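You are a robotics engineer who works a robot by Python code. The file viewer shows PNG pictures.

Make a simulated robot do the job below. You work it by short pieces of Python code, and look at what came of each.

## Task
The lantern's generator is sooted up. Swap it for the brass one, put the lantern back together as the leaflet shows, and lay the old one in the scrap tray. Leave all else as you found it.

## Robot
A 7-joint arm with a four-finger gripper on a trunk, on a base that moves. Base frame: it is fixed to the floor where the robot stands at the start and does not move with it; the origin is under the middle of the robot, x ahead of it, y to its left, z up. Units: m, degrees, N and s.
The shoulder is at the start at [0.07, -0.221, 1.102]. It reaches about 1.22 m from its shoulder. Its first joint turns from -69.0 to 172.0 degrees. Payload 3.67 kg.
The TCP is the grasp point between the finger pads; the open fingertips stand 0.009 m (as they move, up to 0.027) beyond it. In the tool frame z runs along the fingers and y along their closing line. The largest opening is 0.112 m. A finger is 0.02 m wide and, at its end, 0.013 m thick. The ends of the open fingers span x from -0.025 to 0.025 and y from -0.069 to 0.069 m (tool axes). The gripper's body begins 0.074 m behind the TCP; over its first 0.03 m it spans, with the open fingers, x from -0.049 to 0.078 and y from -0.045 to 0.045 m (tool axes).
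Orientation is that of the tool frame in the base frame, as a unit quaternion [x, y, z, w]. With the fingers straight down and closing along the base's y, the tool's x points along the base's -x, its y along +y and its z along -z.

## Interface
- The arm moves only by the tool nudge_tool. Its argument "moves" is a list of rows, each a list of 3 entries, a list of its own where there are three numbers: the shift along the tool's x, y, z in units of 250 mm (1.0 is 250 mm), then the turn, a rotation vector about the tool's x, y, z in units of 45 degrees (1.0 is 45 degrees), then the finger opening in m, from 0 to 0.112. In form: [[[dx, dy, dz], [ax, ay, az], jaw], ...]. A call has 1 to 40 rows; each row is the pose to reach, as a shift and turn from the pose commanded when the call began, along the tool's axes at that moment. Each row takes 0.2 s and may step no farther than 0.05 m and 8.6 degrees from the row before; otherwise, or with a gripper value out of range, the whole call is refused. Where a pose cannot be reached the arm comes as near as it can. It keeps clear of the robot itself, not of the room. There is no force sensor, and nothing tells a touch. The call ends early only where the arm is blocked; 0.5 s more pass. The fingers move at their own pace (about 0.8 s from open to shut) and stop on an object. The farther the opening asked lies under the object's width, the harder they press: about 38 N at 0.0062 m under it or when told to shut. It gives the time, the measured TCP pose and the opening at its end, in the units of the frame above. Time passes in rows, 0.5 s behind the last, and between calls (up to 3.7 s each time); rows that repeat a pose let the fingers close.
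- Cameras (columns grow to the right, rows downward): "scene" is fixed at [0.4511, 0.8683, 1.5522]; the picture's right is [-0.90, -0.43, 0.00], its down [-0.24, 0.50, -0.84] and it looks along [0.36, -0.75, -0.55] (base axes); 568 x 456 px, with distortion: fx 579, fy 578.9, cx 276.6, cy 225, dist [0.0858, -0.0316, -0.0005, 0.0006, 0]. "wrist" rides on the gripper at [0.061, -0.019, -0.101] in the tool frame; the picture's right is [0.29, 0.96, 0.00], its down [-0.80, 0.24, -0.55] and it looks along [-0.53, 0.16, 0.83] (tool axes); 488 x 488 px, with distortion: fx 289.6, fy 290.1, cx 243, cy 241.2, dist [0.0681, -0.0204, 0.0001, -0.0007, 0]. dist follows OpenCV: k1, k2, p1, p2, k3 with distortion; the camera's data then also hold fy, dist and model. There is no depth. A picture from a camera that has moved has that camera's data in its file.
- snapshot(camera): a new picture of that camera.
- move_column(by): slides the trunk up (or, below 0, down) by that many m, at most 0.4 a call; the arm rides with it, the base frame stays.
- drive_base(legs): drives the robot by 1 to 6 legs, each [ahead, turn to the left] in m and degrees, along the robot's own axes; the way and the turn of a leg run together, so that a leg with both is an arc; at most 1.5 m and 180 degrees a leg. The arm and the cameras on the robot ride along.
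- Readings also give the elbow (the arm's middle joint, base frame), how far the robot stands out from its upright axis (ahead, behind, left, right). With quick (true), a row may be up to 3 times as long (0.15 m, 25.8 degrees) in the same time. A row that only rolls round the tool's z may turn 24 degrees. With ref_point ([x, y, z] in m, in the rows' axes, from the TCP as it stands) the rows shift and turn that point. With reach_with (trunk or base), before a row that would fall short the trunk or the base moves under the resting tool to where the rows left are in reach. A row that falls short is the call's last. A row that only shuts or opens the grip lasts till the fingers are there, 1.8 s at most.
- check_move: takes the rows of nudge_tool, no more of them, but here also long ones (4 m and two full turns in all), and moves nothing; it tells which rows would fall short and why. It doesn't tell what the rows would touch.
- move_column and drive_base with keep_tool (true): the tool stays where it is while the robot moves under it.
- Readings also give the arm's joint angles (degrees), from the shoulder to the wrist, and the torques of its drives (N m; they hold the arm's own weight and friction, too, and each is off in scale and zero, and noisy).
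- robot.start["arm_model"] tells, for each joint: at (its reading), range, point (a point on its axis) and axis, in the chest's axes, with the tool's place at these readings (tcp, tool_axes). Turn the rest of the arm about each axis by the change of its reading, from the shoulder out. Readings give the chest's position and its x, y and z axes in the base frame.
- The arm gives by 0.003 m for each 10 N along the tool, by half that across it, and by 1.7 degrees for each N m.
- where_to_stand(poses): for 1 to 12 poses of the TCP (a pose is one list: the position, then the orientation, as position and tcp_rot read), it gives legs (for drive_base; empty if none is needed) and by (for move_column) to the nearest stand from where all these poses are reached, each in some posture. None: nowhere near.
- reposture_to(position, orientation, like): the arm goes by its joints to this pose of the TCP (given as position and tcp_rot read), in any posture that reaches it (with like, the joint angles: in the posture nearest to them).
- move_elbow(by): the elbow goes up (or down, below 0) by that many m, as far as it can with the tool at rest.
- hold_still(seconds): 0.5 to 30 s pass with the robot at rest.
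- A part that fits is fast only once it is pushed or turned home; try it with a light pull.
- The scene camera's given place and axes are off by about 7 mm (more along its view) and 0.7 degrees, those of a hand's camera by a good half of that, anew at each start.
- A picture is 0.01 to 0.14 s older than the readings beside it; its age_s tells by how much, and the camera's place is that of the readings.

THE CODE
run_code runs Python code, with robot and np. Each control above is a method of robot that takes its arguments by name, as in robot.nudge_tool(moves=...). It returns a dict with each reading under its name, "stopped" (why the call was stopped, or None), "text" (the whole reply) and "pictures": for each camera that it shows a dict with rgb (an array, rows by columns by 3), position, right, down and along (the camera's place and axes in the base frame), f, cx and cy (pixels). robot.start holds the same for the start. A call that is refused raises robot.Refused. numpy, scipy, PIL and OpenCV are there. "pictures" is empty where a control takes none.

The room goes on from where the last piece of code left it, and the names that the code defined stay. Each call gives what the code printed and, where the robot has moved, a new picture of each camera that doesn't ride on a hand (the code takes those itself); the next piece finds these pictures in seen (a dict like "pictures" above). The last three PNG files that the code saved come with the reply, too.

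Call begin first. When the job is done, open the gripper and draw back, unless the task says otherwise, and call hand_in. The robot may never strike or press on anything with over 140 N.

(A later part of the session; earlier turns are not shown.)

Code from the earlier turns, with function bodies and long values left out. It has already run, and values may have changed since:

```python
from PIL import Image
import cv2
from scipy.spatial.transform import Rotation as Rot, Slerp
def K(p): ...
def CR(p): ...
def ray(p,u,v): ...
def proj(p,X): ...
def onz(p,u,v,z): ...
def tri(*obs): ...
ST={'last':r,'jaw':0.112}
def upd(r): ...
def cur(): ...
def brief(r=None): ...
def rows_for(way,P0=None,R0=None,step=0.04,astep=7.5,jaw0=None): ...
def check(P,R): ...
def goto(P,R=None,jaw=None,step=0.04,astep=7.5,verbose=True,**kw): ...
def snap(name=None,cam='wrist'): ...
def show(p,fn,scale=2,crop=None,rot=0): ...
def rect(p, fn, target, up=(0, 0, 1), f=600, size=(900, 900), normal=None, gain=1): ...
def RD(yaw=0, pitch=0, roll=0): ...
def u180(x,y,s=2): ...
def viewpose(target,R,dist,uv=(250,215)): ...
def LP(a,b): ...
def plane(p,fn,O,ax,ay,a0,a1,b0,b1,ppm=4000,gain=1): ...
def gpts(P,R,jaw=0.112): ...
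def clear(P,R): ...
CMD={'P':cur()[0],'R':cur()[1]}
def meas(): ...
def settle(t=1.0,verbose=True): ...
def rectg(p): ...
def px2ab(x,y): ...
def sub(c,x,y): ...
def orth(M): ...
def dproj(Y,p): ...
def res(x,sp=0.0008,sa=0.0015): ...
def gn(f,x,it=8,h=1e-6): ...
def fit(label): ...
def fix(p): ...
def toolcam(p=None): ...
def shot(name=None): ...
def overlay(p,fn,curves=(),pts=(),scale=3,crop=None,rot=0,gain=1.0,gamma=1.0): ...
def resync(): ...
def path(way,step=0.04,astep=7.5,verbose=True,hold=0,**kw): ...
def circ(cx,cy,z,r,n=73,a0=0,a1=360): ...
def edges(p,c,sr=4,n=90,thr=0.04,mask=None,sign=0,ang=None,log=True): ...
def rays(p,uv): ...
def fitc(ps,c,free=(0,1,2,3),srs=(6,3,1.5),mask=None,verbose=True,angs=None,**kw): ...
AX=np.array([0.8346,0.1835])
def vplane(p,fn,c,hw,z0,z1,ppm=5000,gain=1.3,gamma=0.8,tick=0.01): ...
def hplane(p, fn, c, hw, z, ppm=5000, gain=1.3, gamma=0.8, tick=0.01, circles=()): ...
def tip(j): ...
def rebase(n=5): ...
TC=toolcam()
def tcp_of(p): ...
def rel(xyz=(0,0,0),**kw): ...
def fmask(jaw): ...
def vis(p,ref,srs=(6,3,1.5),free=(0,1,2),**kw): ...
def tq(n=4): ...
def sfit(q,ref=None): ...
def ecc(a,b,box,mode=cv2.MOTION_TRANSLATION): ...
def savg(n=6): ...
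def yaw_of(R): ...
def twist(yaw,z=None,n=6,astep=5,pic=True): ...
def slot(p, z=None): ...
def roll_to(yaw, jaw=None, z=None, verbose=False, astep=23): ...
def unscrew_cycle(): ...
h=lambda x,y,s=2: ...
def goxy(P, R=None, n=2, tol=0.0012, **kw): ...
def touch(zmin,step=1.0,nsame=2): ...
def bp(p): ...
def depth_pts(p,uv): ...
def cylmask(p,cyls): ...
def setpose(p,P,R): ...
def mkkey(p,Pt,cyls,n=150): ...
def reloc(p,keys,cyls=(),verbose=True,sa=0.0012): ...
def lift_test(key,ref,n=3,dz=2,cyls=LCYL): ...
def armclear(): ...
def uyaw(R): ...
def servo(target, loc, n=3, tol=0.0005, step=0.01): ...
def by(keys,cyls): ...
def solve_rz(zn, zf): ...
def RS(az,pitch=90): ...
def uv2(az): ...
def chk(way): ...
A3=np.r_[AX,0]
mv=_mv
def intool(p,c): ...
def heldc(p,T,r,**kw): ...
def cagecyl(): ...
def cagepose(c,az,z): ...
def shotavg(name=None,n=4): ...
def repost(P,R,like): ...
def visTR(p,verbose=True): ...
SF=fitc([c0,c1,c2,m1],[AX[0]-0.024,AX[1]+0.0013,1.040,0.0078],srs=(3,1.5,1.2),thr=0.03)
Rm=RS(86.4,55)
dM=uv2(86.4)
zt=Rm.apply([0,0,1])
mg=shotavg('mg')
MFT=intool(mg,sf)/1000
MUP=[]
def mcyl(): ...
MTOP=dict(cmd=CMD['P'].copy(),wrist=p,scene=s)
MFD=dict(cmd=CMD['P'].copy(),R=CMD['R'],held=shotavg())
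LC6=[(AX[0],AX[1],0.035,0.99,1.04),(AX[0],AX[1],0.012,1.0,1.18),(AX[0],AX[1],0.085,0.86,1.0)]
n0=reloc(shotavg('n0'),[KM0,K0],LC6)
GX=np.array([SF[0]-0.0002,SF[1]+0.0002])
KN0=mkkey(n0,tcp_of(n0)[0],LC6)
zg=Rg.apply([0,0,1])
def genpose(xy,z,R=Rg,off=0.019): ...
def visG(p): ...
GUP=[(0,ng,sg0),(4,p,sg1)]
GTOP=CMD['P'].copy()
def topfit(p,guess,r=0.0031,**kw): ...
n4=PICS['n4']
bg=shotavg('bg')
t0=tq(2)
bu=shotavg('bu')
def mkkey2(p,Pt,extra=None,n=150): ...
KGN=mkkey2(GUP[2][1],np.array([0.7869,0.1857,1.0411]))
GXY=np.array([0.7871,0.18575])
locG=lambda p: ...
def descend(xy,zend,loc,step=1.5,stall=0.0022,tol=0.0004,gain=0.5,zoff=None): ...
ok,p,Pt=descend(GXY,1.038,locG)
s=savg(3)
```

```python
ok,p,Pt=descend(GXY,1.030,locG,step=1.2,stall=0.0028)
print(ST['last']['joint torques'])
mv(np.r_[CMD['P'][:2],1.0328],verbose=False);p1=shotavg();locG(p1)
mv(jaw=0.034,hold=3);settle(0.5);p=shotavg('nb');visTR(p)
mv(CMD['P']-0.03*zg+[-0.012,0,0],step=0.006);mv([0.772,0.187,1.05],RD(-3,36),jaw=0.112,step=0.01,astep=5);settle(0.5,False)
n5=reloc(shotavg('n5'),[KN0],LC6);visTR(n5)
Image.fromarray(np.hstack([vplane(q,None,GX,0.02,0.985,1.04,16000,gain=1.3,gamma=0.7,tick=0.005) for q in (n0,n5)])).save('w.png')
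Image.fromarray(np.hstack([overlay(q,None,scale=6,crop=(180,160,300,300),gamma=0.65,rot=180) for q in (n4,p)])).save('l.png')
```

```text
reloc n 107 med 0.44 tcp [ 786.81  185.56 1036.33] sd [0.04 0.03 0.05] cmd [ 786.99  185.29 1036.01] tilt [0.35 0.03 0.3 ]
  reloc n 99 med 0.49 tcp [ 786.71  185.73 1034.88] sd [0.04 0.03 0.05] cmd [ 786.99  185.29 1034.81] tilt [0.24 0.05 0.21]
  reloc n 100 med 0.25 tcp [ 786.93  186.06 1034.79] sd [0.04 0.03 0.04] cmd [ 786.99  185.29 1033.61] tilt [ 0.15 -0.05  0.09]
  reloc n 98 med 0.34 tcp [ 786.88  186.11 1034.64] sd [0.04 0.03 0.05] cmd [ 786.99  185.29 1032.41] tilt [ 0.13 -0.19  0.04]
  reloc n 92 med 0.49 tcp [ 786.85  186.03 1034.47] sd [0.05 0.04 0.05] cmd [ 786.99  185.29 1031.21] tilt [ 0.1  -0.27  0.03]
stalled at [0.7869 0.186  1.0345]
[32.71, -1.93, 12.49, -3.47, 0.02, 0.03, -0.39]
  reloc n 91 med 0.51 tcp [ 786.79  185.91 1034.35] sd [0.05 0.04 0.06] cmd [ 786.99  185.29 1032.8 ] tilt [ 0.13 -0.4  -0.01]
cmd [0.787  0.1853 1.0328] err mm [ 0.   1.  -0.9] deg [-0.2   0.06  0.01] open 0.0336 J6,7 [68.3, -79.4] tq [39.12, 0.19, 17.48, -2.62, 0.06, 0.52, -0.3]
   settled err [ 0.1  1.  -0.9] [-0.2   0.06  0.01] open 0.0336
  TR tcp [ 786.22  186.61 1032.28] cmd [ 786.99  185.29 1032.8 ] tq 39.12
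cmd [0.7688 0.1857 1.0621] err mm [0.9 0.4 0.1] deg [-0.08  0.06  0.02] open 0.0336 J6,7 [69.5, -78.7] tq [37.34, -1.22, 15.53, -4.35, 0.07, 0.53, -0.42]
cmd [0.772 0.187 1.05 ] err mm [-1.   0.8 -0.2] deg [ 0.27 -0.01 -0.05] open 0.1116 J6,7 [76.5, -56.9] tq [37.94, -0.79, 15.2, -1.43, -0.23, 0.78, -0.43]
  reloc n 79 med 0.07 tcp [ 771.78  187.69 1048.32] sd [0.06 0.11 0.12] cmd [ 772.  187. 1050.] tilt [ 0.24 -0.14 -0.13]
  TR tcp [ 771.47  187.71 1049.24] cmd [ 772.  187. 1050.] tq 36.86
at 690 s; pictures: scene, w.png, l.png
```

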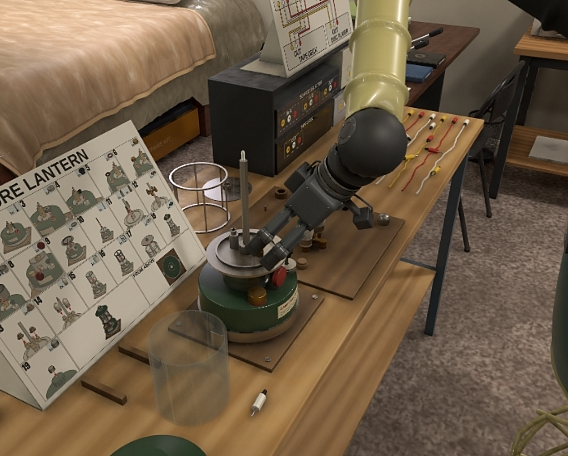

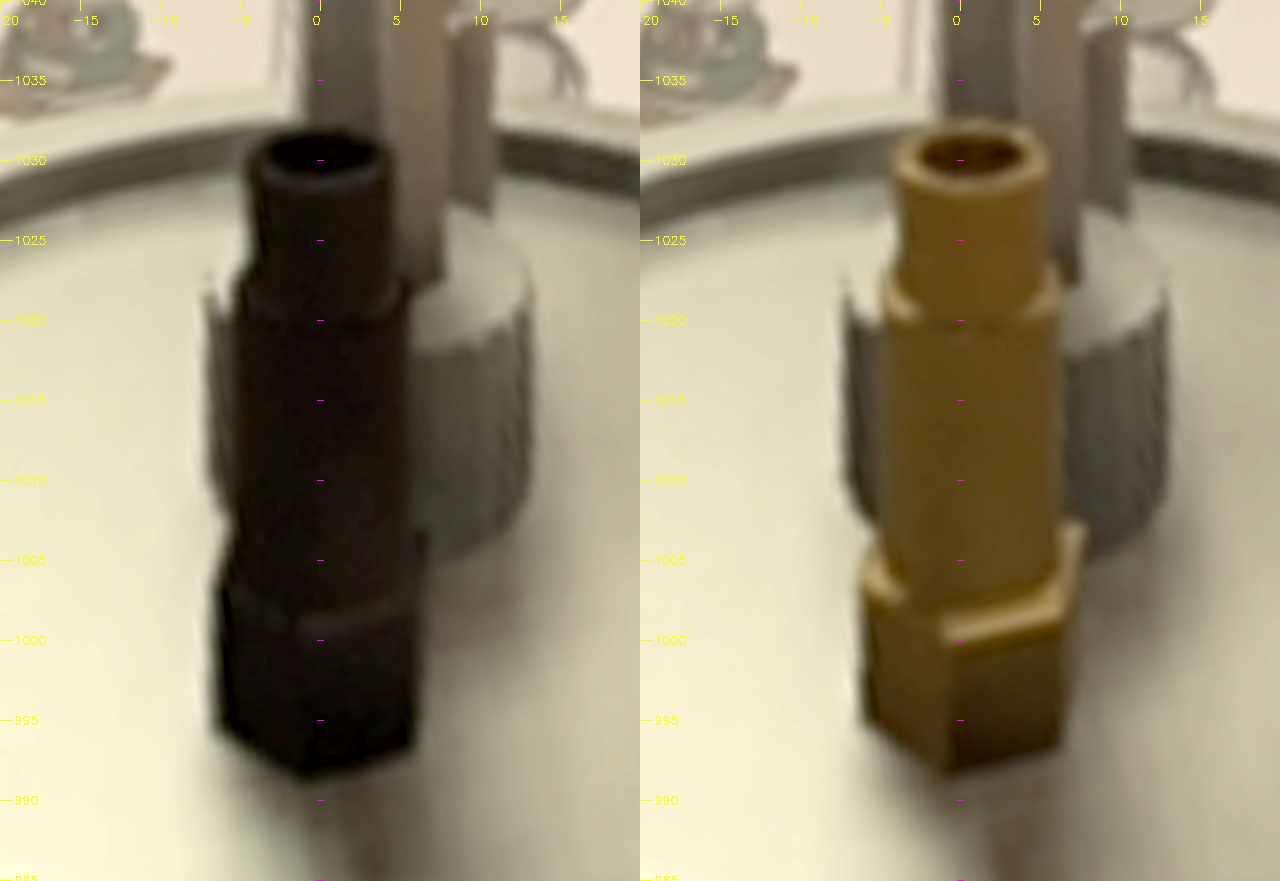

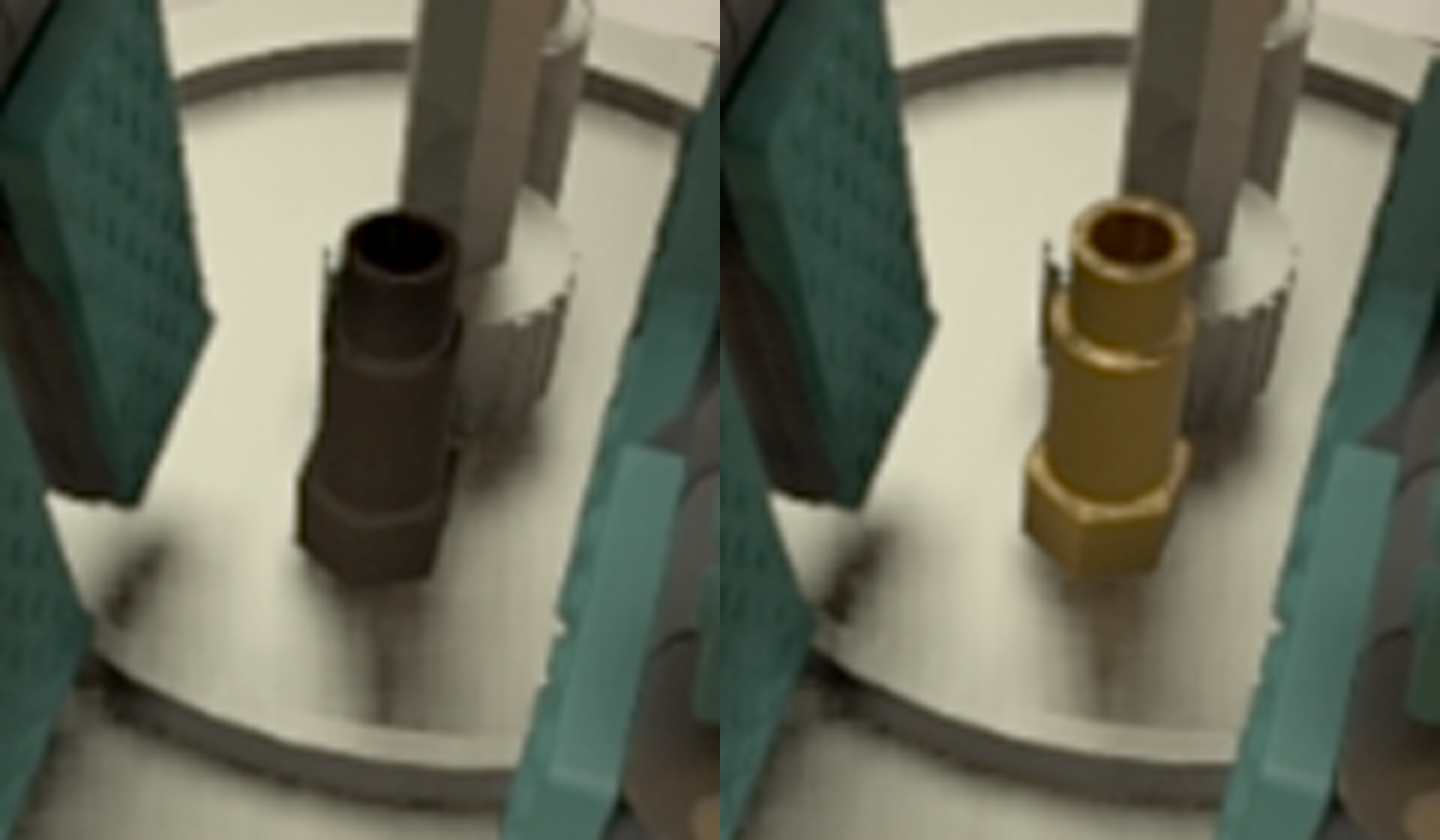

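```python
mv([0.745,0.18,1.12],RD(-3,20),step=0.025);mv([0.76,0.0,1.18],RD(-45,0));mv([0.80,-0.10,1.12],RD(-93,0))
mv(MFD['cmd']-0.09*zt+[0,0,0.02],Rm,jaw=0.078,step=0.03);mv(MFD['cmd']-0.03*zt+[0,0,0.003],step=0.015);settle(0.5,False);print(ST['last']['joint angles'])
p=shotavg();SFB=np.array([0.7903,-0.0550,0.8843,SF[3]])
for q in (MFD['held'],MFD['open'],MFD['back'],p): c=fitc([q],SFB,free=(0,1),srs=(3,1.5,1.2),thr=0.02);print(intool(q,c))
Image.fromarray(np.hstack([overlay(q,None,scale=2,gamma=0.7) for q in (MFD['back'],p)])).save('w.png')
```

```text
cmd [0.745 0.18  1.12 ] err mm [ 2.  -0.8 -0.8] deg [ 0.2   0.07 -0.11] open 0.1116 J6,7 [72.1, -73.3] tq [34.53, -0.78, 16.02, -6.05, -0.27, 0.58, -0.49]
cmd [0.76 0.   1.18] err mm [-1.1 -0.  -2.1] deg [ 0.15  0.06 -0.03] open 0.1116 J6,7 [80.9, -64.9] tq [29.85, -10.59, 16.66, -5.87, 0.35, 0.39, -0.29]
cmd [ 0.8  -0.1   1.12] err mm [ 0.7 -3.  -1. ] deg [-0.08  0.08  0.  ] open 0.1116 J6,7 [79.7, -29.4] tq [29.21, -15.1, 17.37, -4.16, 0.29, 0.44, -0.31]
cmd [ 0.8104 -0.1336  0.9756] err mm [ 0.5 -0.9 -0.6] deg [-0.05  0.06 -0.02] open 0.0776 J6,7 [46.1, -85.1] tq [23.89, -6.53, 18.92, 2.69, 1.33, 0.02, -0.37]
cmd [ 0.8135 -0.0845  0.9242] err mm [-1.3  0.3 -0.4] deg [ 0.2   0.02 -0.13] open 0.0776 J6,7 [37.9, -88.2] tq [28.42, -2.25, 17.53, 3.37, 1.04, 0.47, -0.2]
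[96.3, 73.2, 56.3, 113.4, 145.7, 37.7, -88.2]
circle [789.65 -54.75 884.3    7.82] n [86] med px 0.3
[-13.04 -24.38  15.14]
circle [789.46 -54.57 884.3    7.82] n [85] med px 0.23
[-12.79 -24.35  14.84]
circle [791.61 -55.4  884.3    7.82] n [87] med px 0.16
[-15.41 -24.44  46.87]
circle [791.65 -52.39 884.3    7.82] n [87] med px 0.29
[-15.68 -25.25  45.74]
at 699 s; pictures: scene, w.png
```

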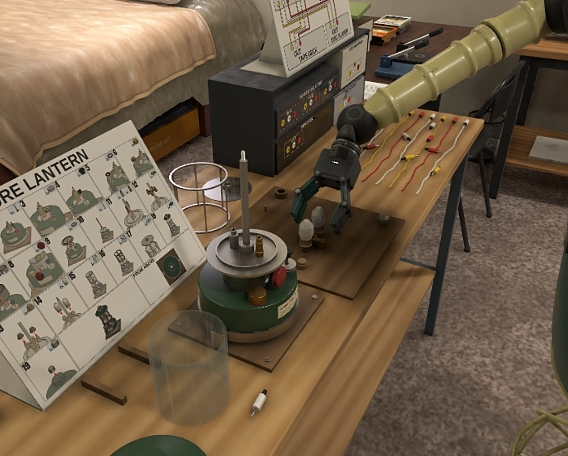

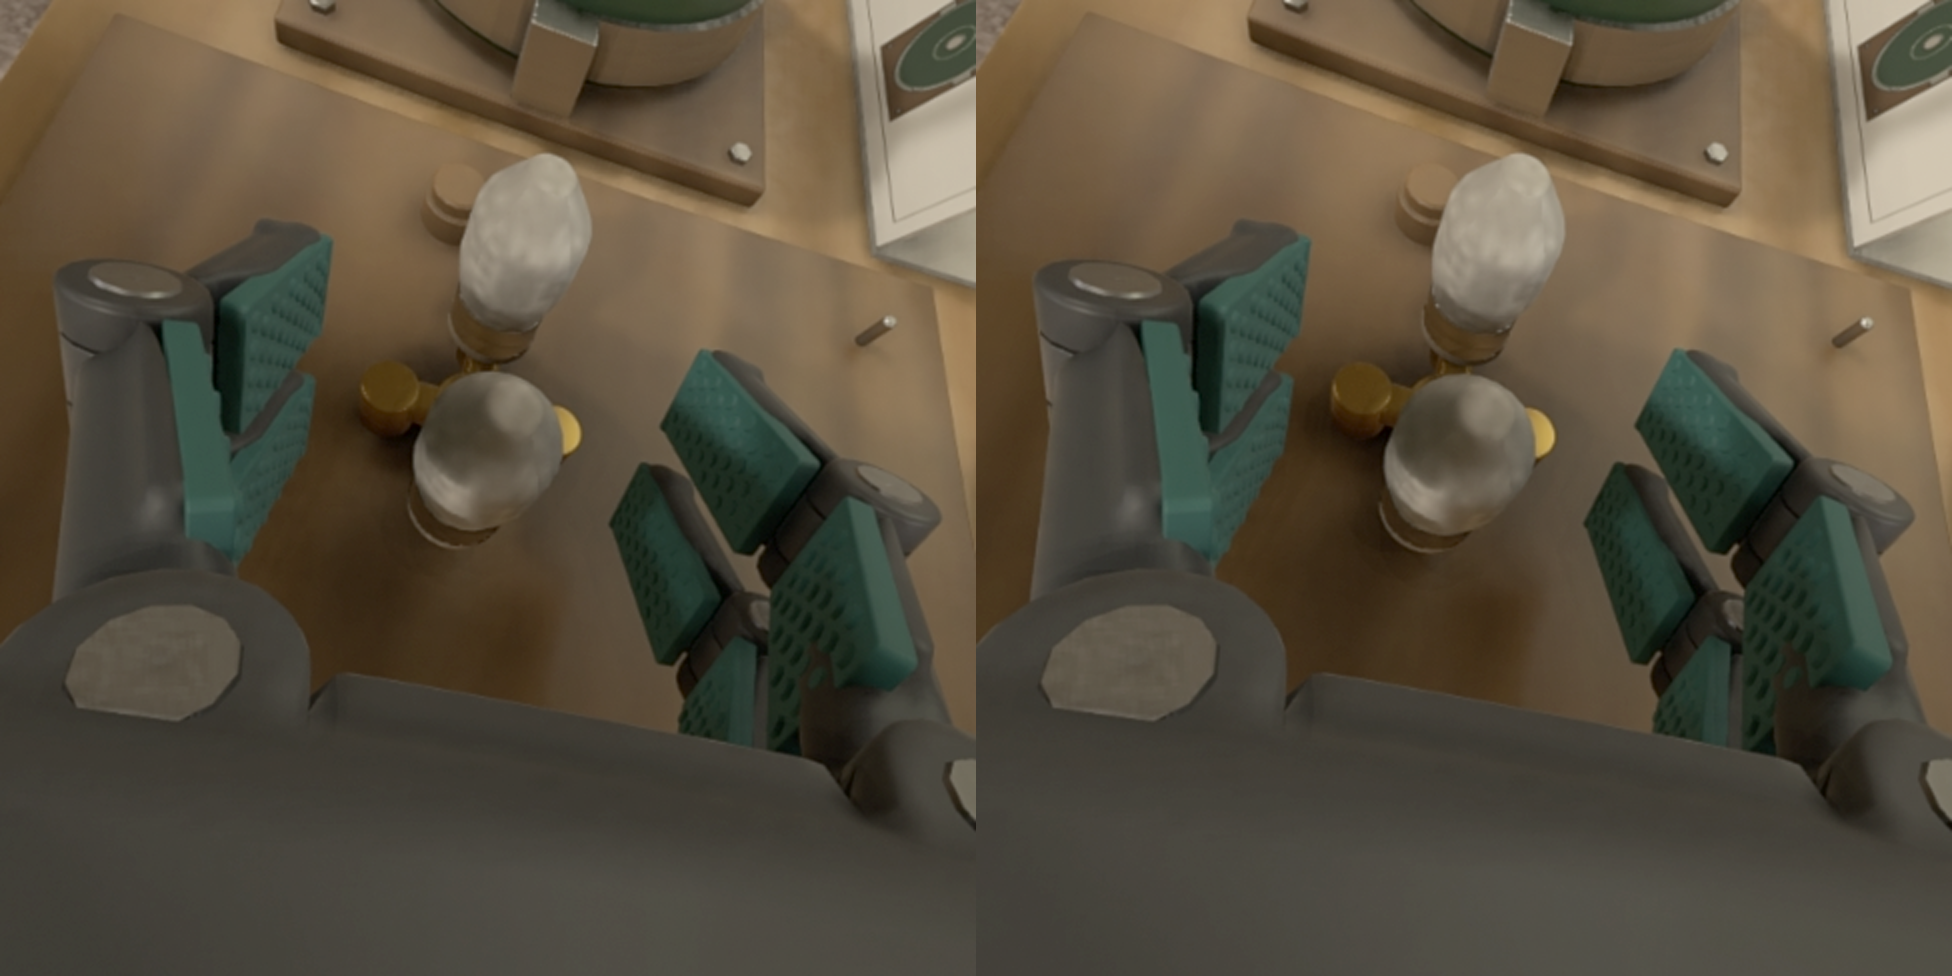

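```python
def patchshift(a,b,box,mask=None):
    x0,y0,x1,y1=box;A=bp(a)[y0:y1,x0:x1];W=np.array([[1,0,x0],[0,1,y0]],np.float32)
    S=8;c=cv2.matchTemplate(bp(b)[y0-S:y1+S,x0-S:x1+S],A,cv2.TM_CCOEFF_NORMED);_,v,_,(cx,cy)=cv2.minMaxLoc(c)
    if cx in(0,2*S) or cy in(0,2*S): return np.array([cx-S,cy-S],float),0
    sx,sy=sub(c,cx,cy);return np.array([sx-S,sy-S]),v
def partshift(a,b,patches):
    Js=[];ds=[];vs=[]
    for X,h_ in patches:
        u=np.round(proj(TC,X)[0]).astype(int);d,v=patchshift(a,b,(u[0]-h_,u[1]-h_,u[0]+h_,u[1]+h_));vs.append(round(v,2))
        if v<0.6: continue
        Js.append(np.array([(proj(TC,X+1e-4*np.eye(3)[k])[0]-proj(TC,X)[0])/1e-4 for k in range(3)]).T);ds.append(d)
    J=np.vstack(Js);d=np.concatenate(ds);t=np.linalg.lstsq(J,d,rcond=None)[0]
    print('   part shift in tool mm',(t*1000).round(2),'res px',np.abs(J@t-d).max().round(2),'ncc',vs);return t
Pg=np.array([0.8346,0.1794,1.0596]);tw=lambda X:Rm.inv().apply(np.array(X)-Pg)
fx=uv2(-3.6)
MPATCH=[(tw(A3-0.024*fx+[0,0,1.036]),20),(tw(A3+0.028*dM+[0,0,1.05]),22),(tw(A3+0.028*dM+[0,0,1.085]),30),(tw(A3-0.028*dM-0.008*fx+[0,0,1.07]),26),(tw(A3-0.028*dM+0.005*fx+[0,0,1.088]),30)]
mv(MFD['cmd']+[-0.0004,-0.0003,0.0006],step=0.006);settle(0.5,False);p=shotavg()
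t=partshift(MFD['open'],p,MPATCH);partshift(MFD['held'],MFD['open'],MPATCH);partshift(MTOP['wrist'],MFD['held'],MPATCH)
overlay(setpose(p,np.zeros(3),Rot.identity()),'w.png',pts=[a for a,b in MPATCH],scale=2,gamma=0.7);
```

```text
cmd [ 0.8146 -0.0603  0.9046] err mm [ 0.7 -0.4 -1.2] deg [ 0.12 -0.05 -0.17] open 0.0776 J6,7 [34.3, -88.9] tq [28.48, -2.12, 18.78, 2.79, 1.13, 0.63, -0.22]
   part shift in tool mm [-0.27 -0.02  0.34] res px 0.15 ncc [0.97, 0.95, 0.95, 0.98, 0.95]
   part shift in tool mm [ 0.22  0.03 -0.7 ] res px 0.47 ncc [0.67, 0.82, 0.95, 0.97, 0.71]
   part shift in tool mm [-0.05  0.08 -0.02] res px 0.0 ncc [0.38, 0.36, 0.78, 0, 0.59]
at 701 s; pictures: scene, w.png
```

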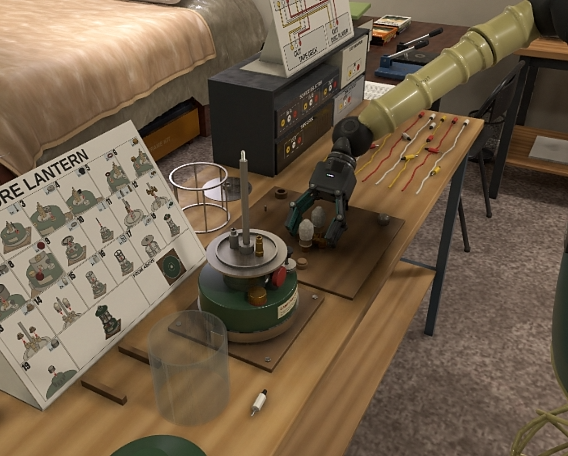

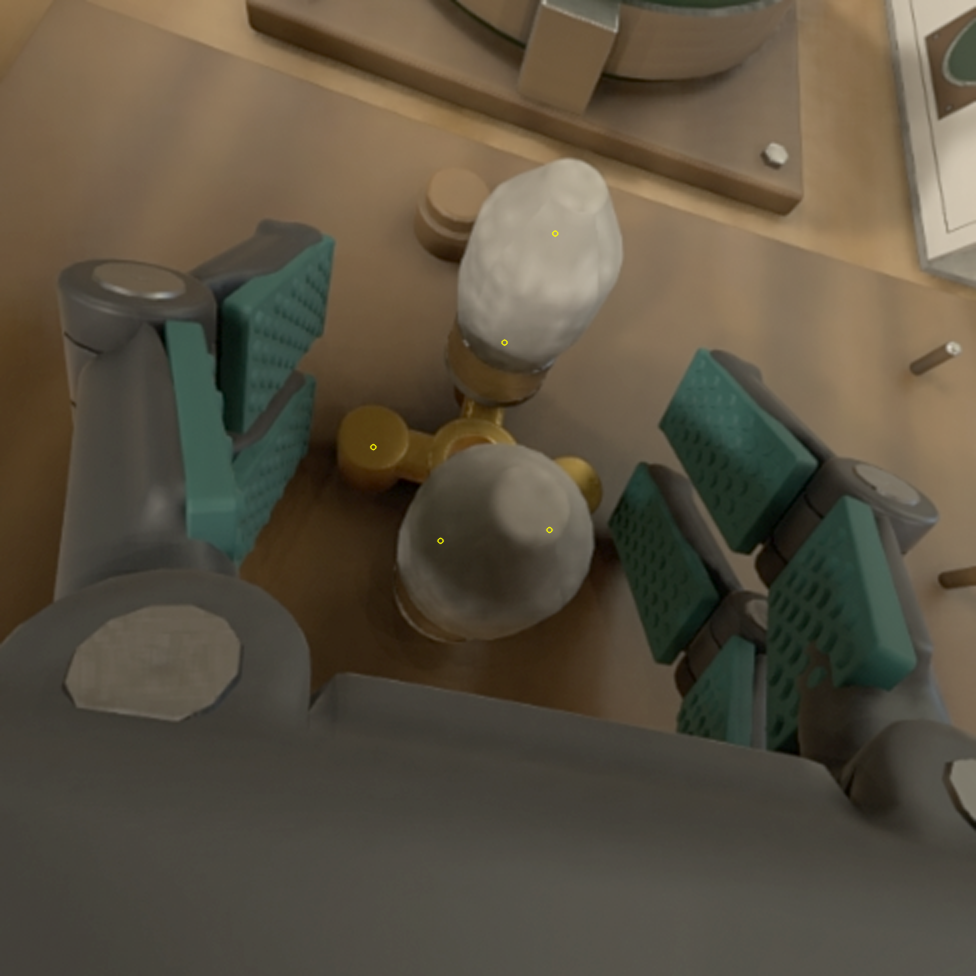

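```python
mv(jaw=0.057,hold=3);settle(0.5);p=shotavg();partshift(MFD['held'],p,MPATCH)
rel((0,0,10),step=0.004);p=shotavg();heldc(p,MFT,SF[3],mask=None,thr=0.03)
mv([0.815,-0.06,1.24],step=0.018);mv(MTOP['cmd']+[0,0,0.012],step=0.015);mv(MTOP['cmd'],step=0.005);settle(0.5,False)
p=shotavg();s=savg(3);heldc(p,MFT,SF[3],mask=None,thr=0.03);partshift(MTOP['wrist'],p,MPATCH)
# keys on the leaflet only, chained along the way out
def mkkeyL(p,q=None):
    q=q or p;k=mkkey(setpose(p,*tcp_of(q)),tcp_of(q)[0],[]);m=k['onl']&(k['uv'][:,0]>318)
    k['uv'],k['X'],k['onl']=k['uv'][m],k['X'][m],k['onl'][m];return k
KMU=[mkkeyL(mg,setpose(mg,Pg,tcp_of(mg)[1]))];MU2=[]
for p_ in MUP[3:]:
    q=reloc(p_,KMU[-2:]);KMU.append(mkkeyL(p_,q));MU2.append(q)
q=reloc(p,KMU[-2:])
Image.fromarray(np.hstack([overlay(q_,None,scale=9,crop=(210,90,290,180),gamma=0.7) for q_ in (MTOP['scene'],s)])).save('s.png')
```

```text
cmd [ 0.8146 -0.0603  0.9046] err mm [ 1.8  0.4 -0.5] deg [ 0.12 -0.05 -0.17] open 0.0641 J6,7 [34.4, -89.0] tq [28.54, -1.38, 19.19, 2.94, 1.35, 0.49, -0.28]
   settled err [ 1.7  0.4 -0.5] [ 0.12 -0.05 -0.17] open 0.0641
   part shift in tool mm [ 0.64 -0.05  0.22] res px 0.41 ncc [0.92, 0.89, 0.91, 0.96, 0.91]
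cmd [ 0.8146 -0.0603  0.9146] err mm [ 0.7 -0.6 -0.4] deg [ 0.12 -0.05 -0.17] open 0.0641 J6,7 [34.8, -87.7] tq [29.23, -0.27, 18.78, 2.35, 1.37, 0.23, -0.44]
   part in tool [-12.54 -24.44  15.66] at [789.8 -53.1 893.3] open 0.0641
cmd [ 0.815 -0.06   1.24 ] err mm [ 0.1 -2.  -0.1] deg [ 0.12 -0.05 -0.17] open 0.0641 J6,7 [55.3, -56.9] tq [23.87, -17.66, 20.51, -3.38, 1.38, -0.73, -0.11]
cmd [0.8339 0.1787 1.2376] err mm [ 0.3 -0.3 -0.8] deg [ 0.12 -0.05 -0.17] open 0.0641 J6,7 [31.5, -41.3] tq [36.91, -8.99, 19.93, -5.54, 0.79, -1.08, -0.41]
cmd [0.8339 0.1787 1.2256] err mm [ 1.9  0.3 -0.7] deg [ 0.12 -0.05 -0.17] open 0.0641 J6,7 [30.7, -41.7] tq [36.33, -7.88, 19.08, -5.38, 0.81, -0.98, -0.34]
   part in tool [-12.6  -24.45  15.8 ] at [ 810.5  185.  1205.3] open 0.0641
   part shift in tool mm [ 0.63 -0.06 -0.18] res px 0.54 ncc [0.93, 0.9, 0.92, 0.94, 0.94]
key feats 125 on leaflet 59
  reloc n 55 med 0.06 tcp [ 834.83  177.96 1074.34] sd [0.23 0.12 0.24] cmd [ 834.12  178.14 1074.6 ] tilt [0.15 0.03 0.17]
key feats 131 on leaflet 68
  reloc n 114 med 0.07 tcp [ 834.11  179.03 1082.91] sd [0.19 0.1  0.19] cmd [ 834.03  178.84 1082.6 ] tilt [ 0.17 -0.03  0.21]
key feats 123 on leaflet 66
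  reloc n 116 med 0.07 tcp [ 835.63  179.53 1095.64] sd [0.2  0.11 0.19] cmd [ 834.03  178.84 1095.6 ] tilt [ 0.19 -0.    0.18]
key feats 134 on leaflet 68
  reloc n 120 med 0.07 tcp [ 834.07  179.01 1109.62] sd [0.2  0.12 0.19] cmd [ 833.33  178.56 1108.6 ] tilt [0.18 0.03 0.21]
key feats 148 on leaflet 71
  reloc n 122 med 0.07 tcp [ 835.92  179.46 1121.21] sd [0.21 0.12 0.2 ] cmd [ 834.03  179.26 1121.6 ] tilt [0.18 0.03 0.2 ]
key feats 128 on leaflet 70
  reloc n 121 med 0.08 tcp [ 834.55  179.81 1134.18] sd [0.22 0.13 0.21] cmd [ 833.9  178.7 1134.6] tilt [0.14 0.01 0.2 ]
key feats 129 on leaflet 70
  reloc n 113 med 0.06 tcp [ 834.85  178.92 1147.73] sd [0.24 0.14 0.22] cmd [ 833.9  178.7 1147.6] tilt [0.2  0.03 0.21]
key feats 116 on leaflet 63
  reloc n 111 med 0.08 tcp [ 834.54  179.39 1160.27] sd [0.25 0.15 0.22] cmd [ 833.9  178.7 1160.6] tilt [0.15 0.05 0.21]
key feats 129 on leaflet 72
  reloc n 118 med 0.07 tcp [ 835.28  179.51 1173.27] sd [0.25 0.15 0.22] cmd [ 833.9  178.7 1173.6] tilt [0.17 0.03 0.21]
key feats 123 on leaflet 71
  reloc n 120 med 0.09 tcp [ 834.93  179.58 1186.77] sd [0.24 0.16 0.23] cmd [ 833.9  178.7 1186.6] tilt [0.08 0.05 0.17]
key feats 121 on leaflet 67
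  reloc n 102 med 0.08 tcp [ 834.79  179.37 1199.79] sd [0.28 0.17 0.26] cmd [ 833.9  178.7 1199.6] tilt [ 0.16 -0.04  0.22]
key feats 123 on leaflet 69
  reloc n 105 med 0.07 tcp [ 834.96  178.31 1211.62] sd [0.29 0.17 0.27] cmd [ 833.9  178.7 1212.6] tilt [ 0.19 -0.09  0.23]
key feats 120 on leaflet 64
  reloc n 98 med 0.08 tcp [ 834.49  178.58 1224.52] sd [0.3  0.19 0.29] cmd [ 833.9  178.7 1225.6] tilt [ 0.17 -0.05  0.2 ]
key feats 108 on leaflet 53
  reloc n 99 med 0.09 tcp [ 835.73  178.38 1224.72] sd [0.29 0.18 0.27] cmd [ 833.9  178.7 1225.6] tilt [ 0.14 -0.08 -0.1 ]
at 713 s; pictures: scene, s.png
```

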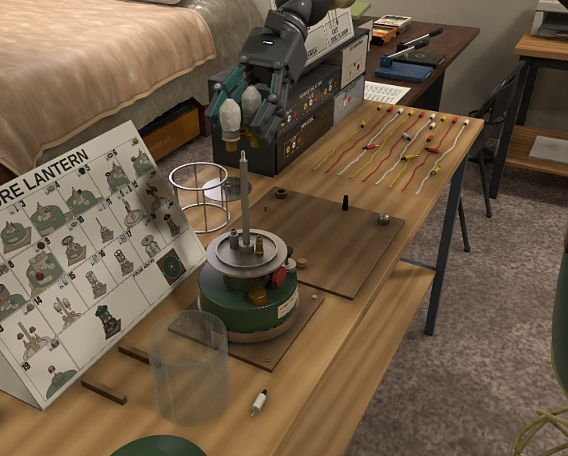

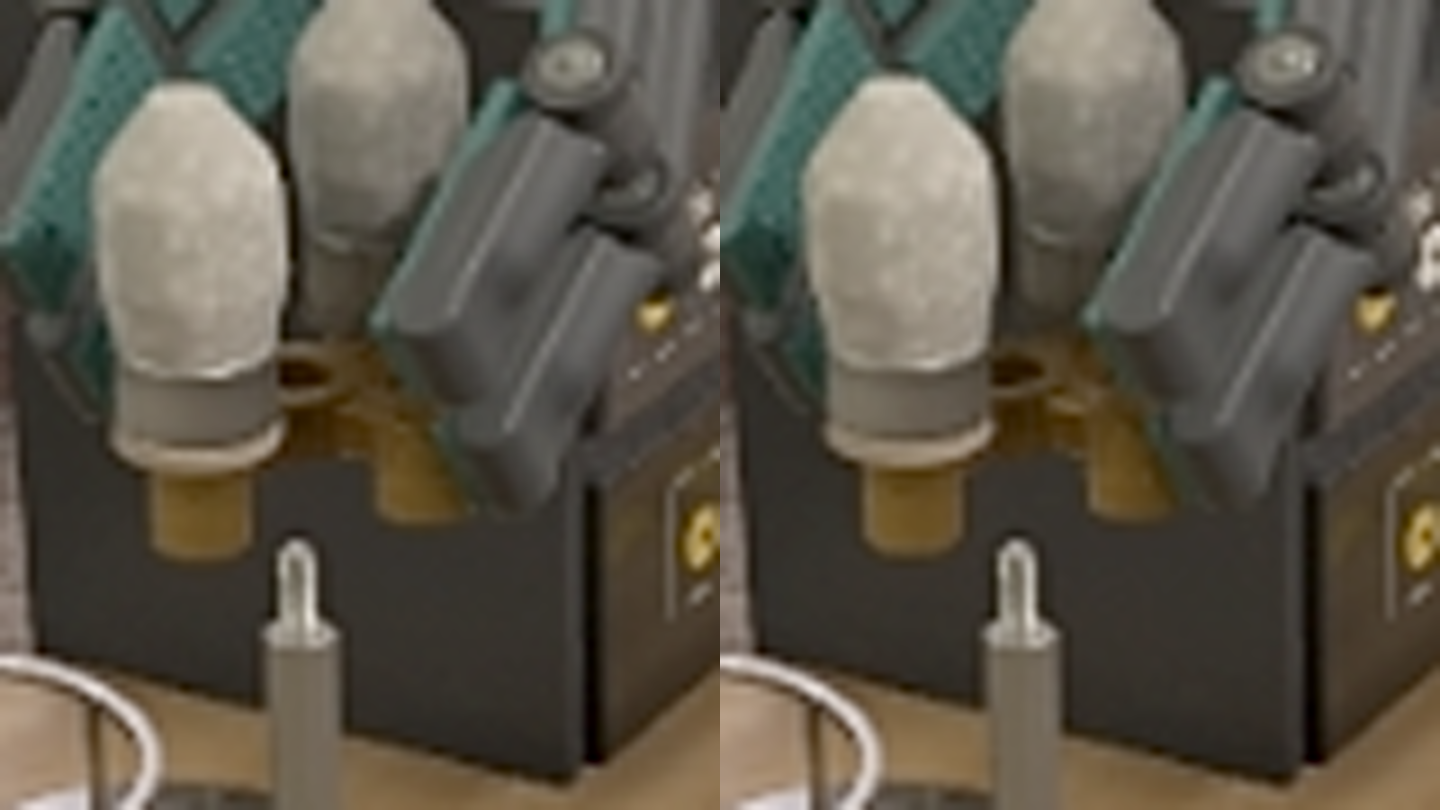

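```python
def nearkeys(keys,z,n=2): return sorted(keys,key=lambda k:abs(tcp_of(k)[0][2]-z))[:n]
locM=lambda p:tcp_of(reloc(p,nearkeys(KMU,CMD['P'][2])))[0]
MXY=np.array([0.8348,0.1788]);Rm2=RS(86.6,55);MH=p
mv(CMD['P']+[-0.0007,0.0002,-0.027],Rm2,step=0.005,verbose=False)
p,Pt=servo(np.r_[MXY,1.1965],locM,n=4,tol=0.0004,step=0.003)
ok,p,Pt=descend(MXY,1.183,locM,step=1.6,stall=0.002)
p=shotavg();partshift(MH,p,MPATCH);overlay(p,'w.png',scale=4,crop=(130,50,360,340),gamma=0.7);s=savg(3);overlay(s,'s.png',scale=9,crop=(205,100,295,200),gamma=0.7);
```

```text
reloc n 119 med 0.09 tcp [ 834.24  178.7  1197.48] sd [0.26 0.16 0.24] cmd [ 833.2  178.9 1198.6] tilt [ 0.16  0.   -0.29]
  reloc n 118 med 0.09 tcp [ 834.56  179.88 1197.26] sd [0.26 0.16 0.24] cmd [ 833.68  178.99 1197.76] tilt [ 0.08 -0.01 -0.35]
  reloc n 118 med 0.09 tcp [ 835.77  178.19 1196.01] sd [0.26 0.16 0.24] cmd [ 833.88  178.07 1197.11] tilt [ 0.16 -0.07 -0.27]
  reloc n 119 med 0.08 tcp [ 834.25  178.22 1197.23] sd [0.26 0.16 0.24] cmd [ 833.06  178.58 1197.53] tilt [ 0.1   0.01 -0.34]
  reloc n 119 med 0.08 tcp [ 834.24  178.23 1197.16] sd [0.26 0.16 0.25] cmd [ 833.06  178.58 1197.53] tilt [ 0.1   0.   -0.34]
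  reloc n 119 med 0.08 tcp [ 834.37  178.75 1195.14] sd [0.25 0.15 0.24] cmd [ 833.34  178.87 1195.93] tilt [ 0.12  0.01 -0.31]
  reloc n 119 med 0.07 tcp [ 833.54  179.39 1193.7 ] sd [0.25 0.16 0.24] cmd [ 833.55  178.87 1194.33] tilt [ 0.05  0.01 -0.38]
  reloc n 122 med 0.07 tcp [ 834.53  178.57 1191.16] sd [0.24 0.15 0.22] cmd [ 834.05  178.57 1192.73] tilt [ 0.1  -0.02 -0.34]
  reloc n 121 med 0.08 tcp [ 834.5   178.57 1190.64] sd [0.24 0.15 0.23] cmd [ 834.05  178.57 1191.13] tilt [ 0.07 -0.01 -0.34]
  reloc n 121 med 0.09 tcp [ 834.39  178.52 1189.61] sd [0.24 0.15 0.23] cmd [ 834.05  178.57 1189.53] tilt [ 0.05 -0.03 -0.35]
  reloc n 120 med 0.09 tcp [ 834.94  178.31 1187.81] sd [0.24 0.15 0.23] cmd [ 834.26  178.57 1187.93] tilt [ 0.09 -0.01 -0.29]
  reloc n 125 med 0.07 tcp [ 835.76  178.36 1186.  ] sd [0.23 0.15 0.21] cmd [ 834.26  178.82 1186.33] tilt [ 0.13  0.05 -0.24]
  reloc n 123 med 0.08 tcp [ 835.21  179.25 1184.77] sd [0.23 0.15 0.21] cmd [ 833.78  179.04 1184.73] tilt [ 0.06  0.08 -0.34]
  reloc n 124 med 0.08 tcp [ 834.65  179.22 1183.31] sd [0.23 0.15 0.21] cmd [ 833.57  178.81 1183.13] tilt [ 0.03  0.01 -0.37]
  reloc n 122 med 0.09 tcp [ 834.82  178.52 1180.1 ] sd [0.23 0.15 0.21] cmd [ 833.57  178.6  1181.53] tilt [ 0.14 -0.01  0.19]
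   part shift in tool mm [-0.03  0.01  0.13] res px 0.35 ncc [0.97, 0.83, 0.85, 0.79, 0.97]
at 723 s; pictures: scene, w.png, s.png
```

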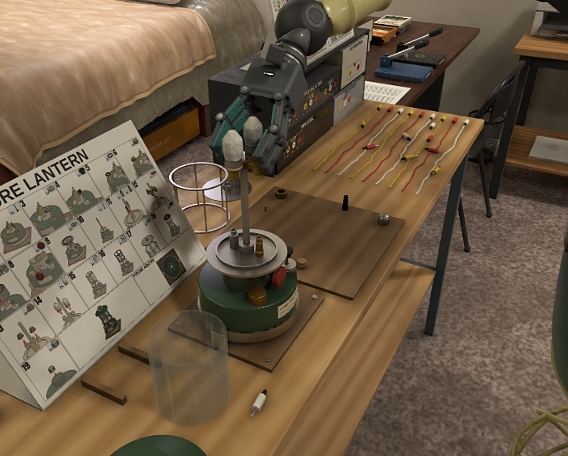

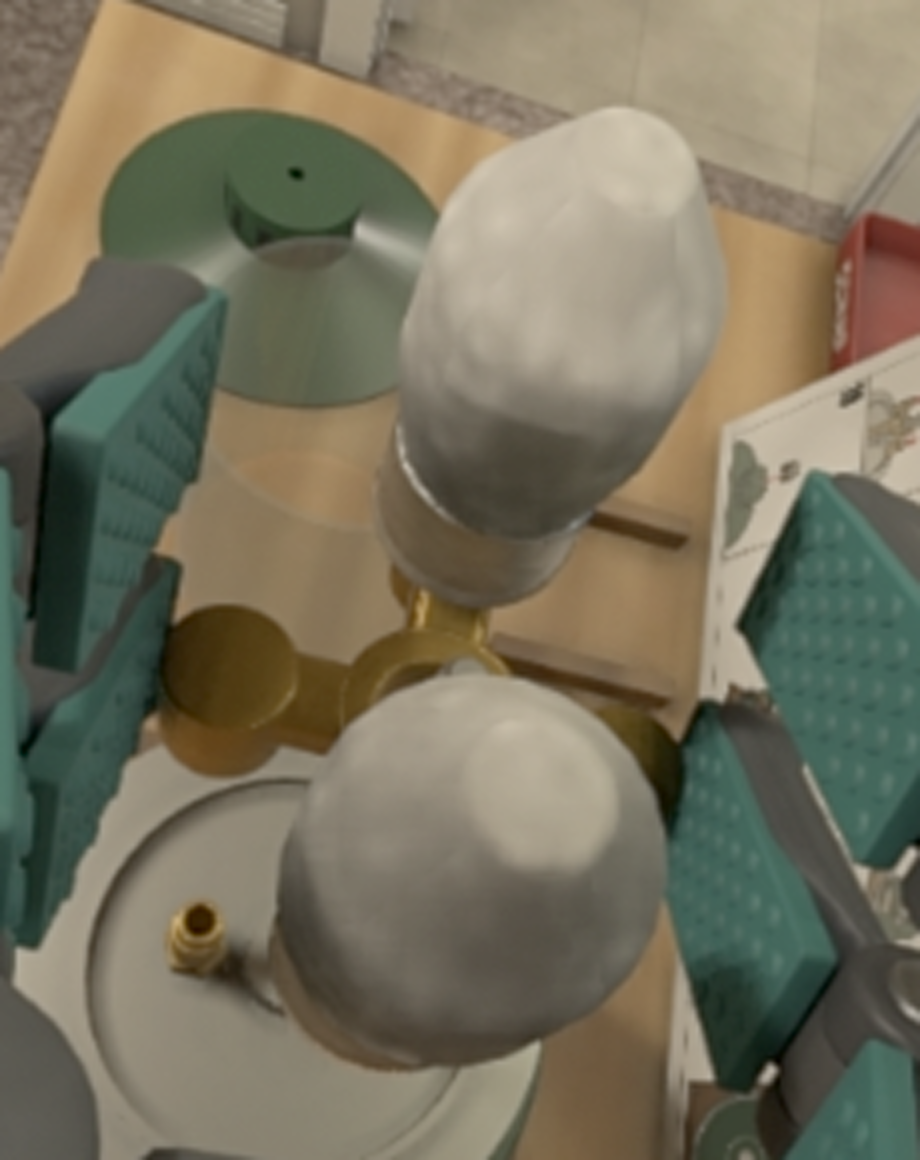

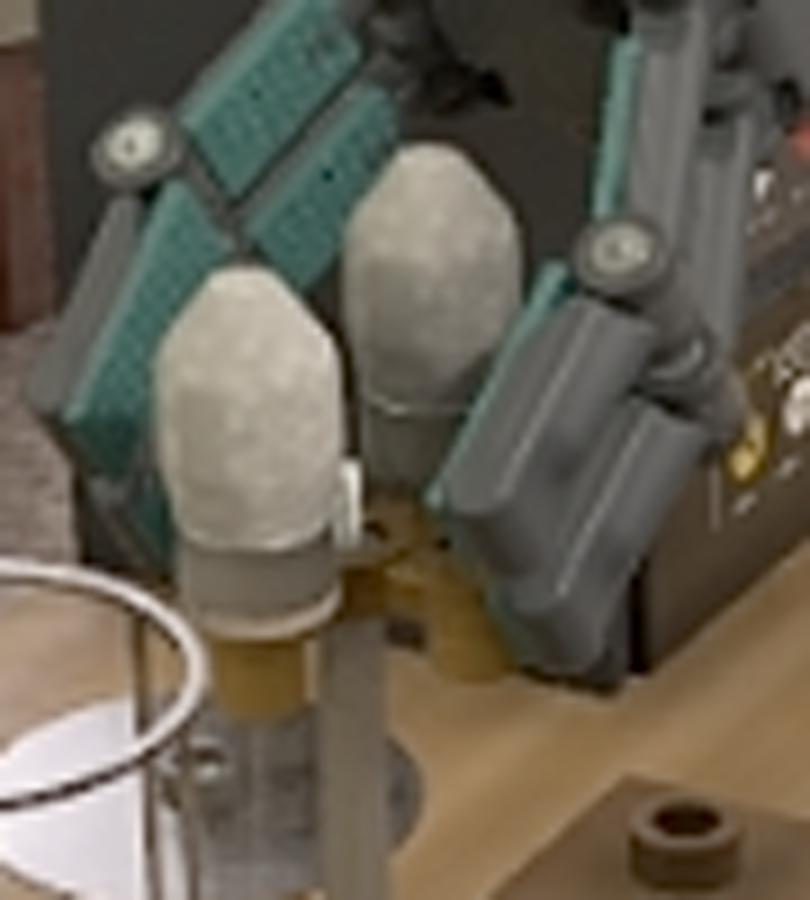

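```python
locMq=lambda p:tcp_of(reloc(p,nearkeys(KMU,CMD['P'][2]),verbose=False))[0]
mv(R=RS(86.45,55),verbose=False)
ok,p,Pt=descend(MXY,1.079,locMq,step=7,stall=0.003,tol=0.0006,gain=0.4);print(ok,Pt)
assert ok
MXY2=np.array([0.8346,0.1789])
p,Pt=servo(np.r_[MXY2,1.069],locM,n=3,tol=0.0005,step=0.003)
ok,p,Pt=descend(MXY2,1.056,locM,step=1.3,stall=0.0022)
p=shotavg();partshift(MH,p,MPATCH);partshift(mg,p,MPATCH);visTR(p);print(ST['last']['joint torques'])
Image.fromarray(np.hstack([overlay(q,None,scale=4,crop=(130,50,360,340),gamma=0.7) for q in (mg,p)])).save('w.png')
```

```text
True [0.8349 0.1786 1.0765]
  reloc n 126 med 0.07 tcp [ 834.95  179.03 1076.1 ] sd [0.17 0.09 0.17] cmd [ 833.5   178.93 1076.53] tilt [ 0.14  0.06 -0.17]
  reloc n 121 med 0.07 tcp [ 834.67  179.22 1069.31] sd [0.17 0.08 0.17] cmd [ 833.2   178.82 1070.49] tilt [ 0.09  0.04 -0.2 ]
  reloc n 121 med 0.07 tcp [ 834.69  179.23 1069.32] sd [0.17 0.08 0.17] cmd [ 833.2   178.82 1070.49] tilt [ 0.09  0.04 -0.2 ]
  reloc n 121 med 0.07 tcp [ 834.74  179.23 1069.34] sd [0.17 0.08 0.17] cmd [ 833.2   178.82 1069.19] tilt [ 0.09  0.05 -0.2 ]
  reloc n 120 med 0.06 tcp [ 834.15  179.19 1068.04] sd [0.17 0.08 0.18] cmd [ 833.2   178.82 1067.89] tilt [ 0.04 -0.02 -0.24]
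  reloc n 119 med 0.07 tcp [ 834.68  178.93 1066.74] sd [0.17 0.08 0.18] cmd [ 833.43  178.82 1066.59] tilt [ 0.1   0.04 -0.18]
  reloc n 119 med 0.06 tcp [ 834.37  178.99 1066.46] sd [0.17 0.08 0.18] cmd [ 833.43  178.82 1065.29] tilt [ 0.05  0.06 -0.23]
stalled at [0.8344 0.179  1.0665]
   part shift in tool mm [ 0.27 -0.07 -0.39] res px 0.1 ncc [0.87, 0.53, 0.17, 0, 0.83]
   part shift in tool mm [ 0.68 -0.04 -0.03] res px 0.59 ncc [0.84, 0.91, 0.98, 0.52, 0.77]
  TR tcp [ 834.44  178.95 1066.09] cmd [ 833.43  178.82 1065.29] tq 33.17
[33.17, -3.83, 17.3, -1.18, 0.7, 0.01, -0.26]
at 738 s; pictures: scene, w.png
```

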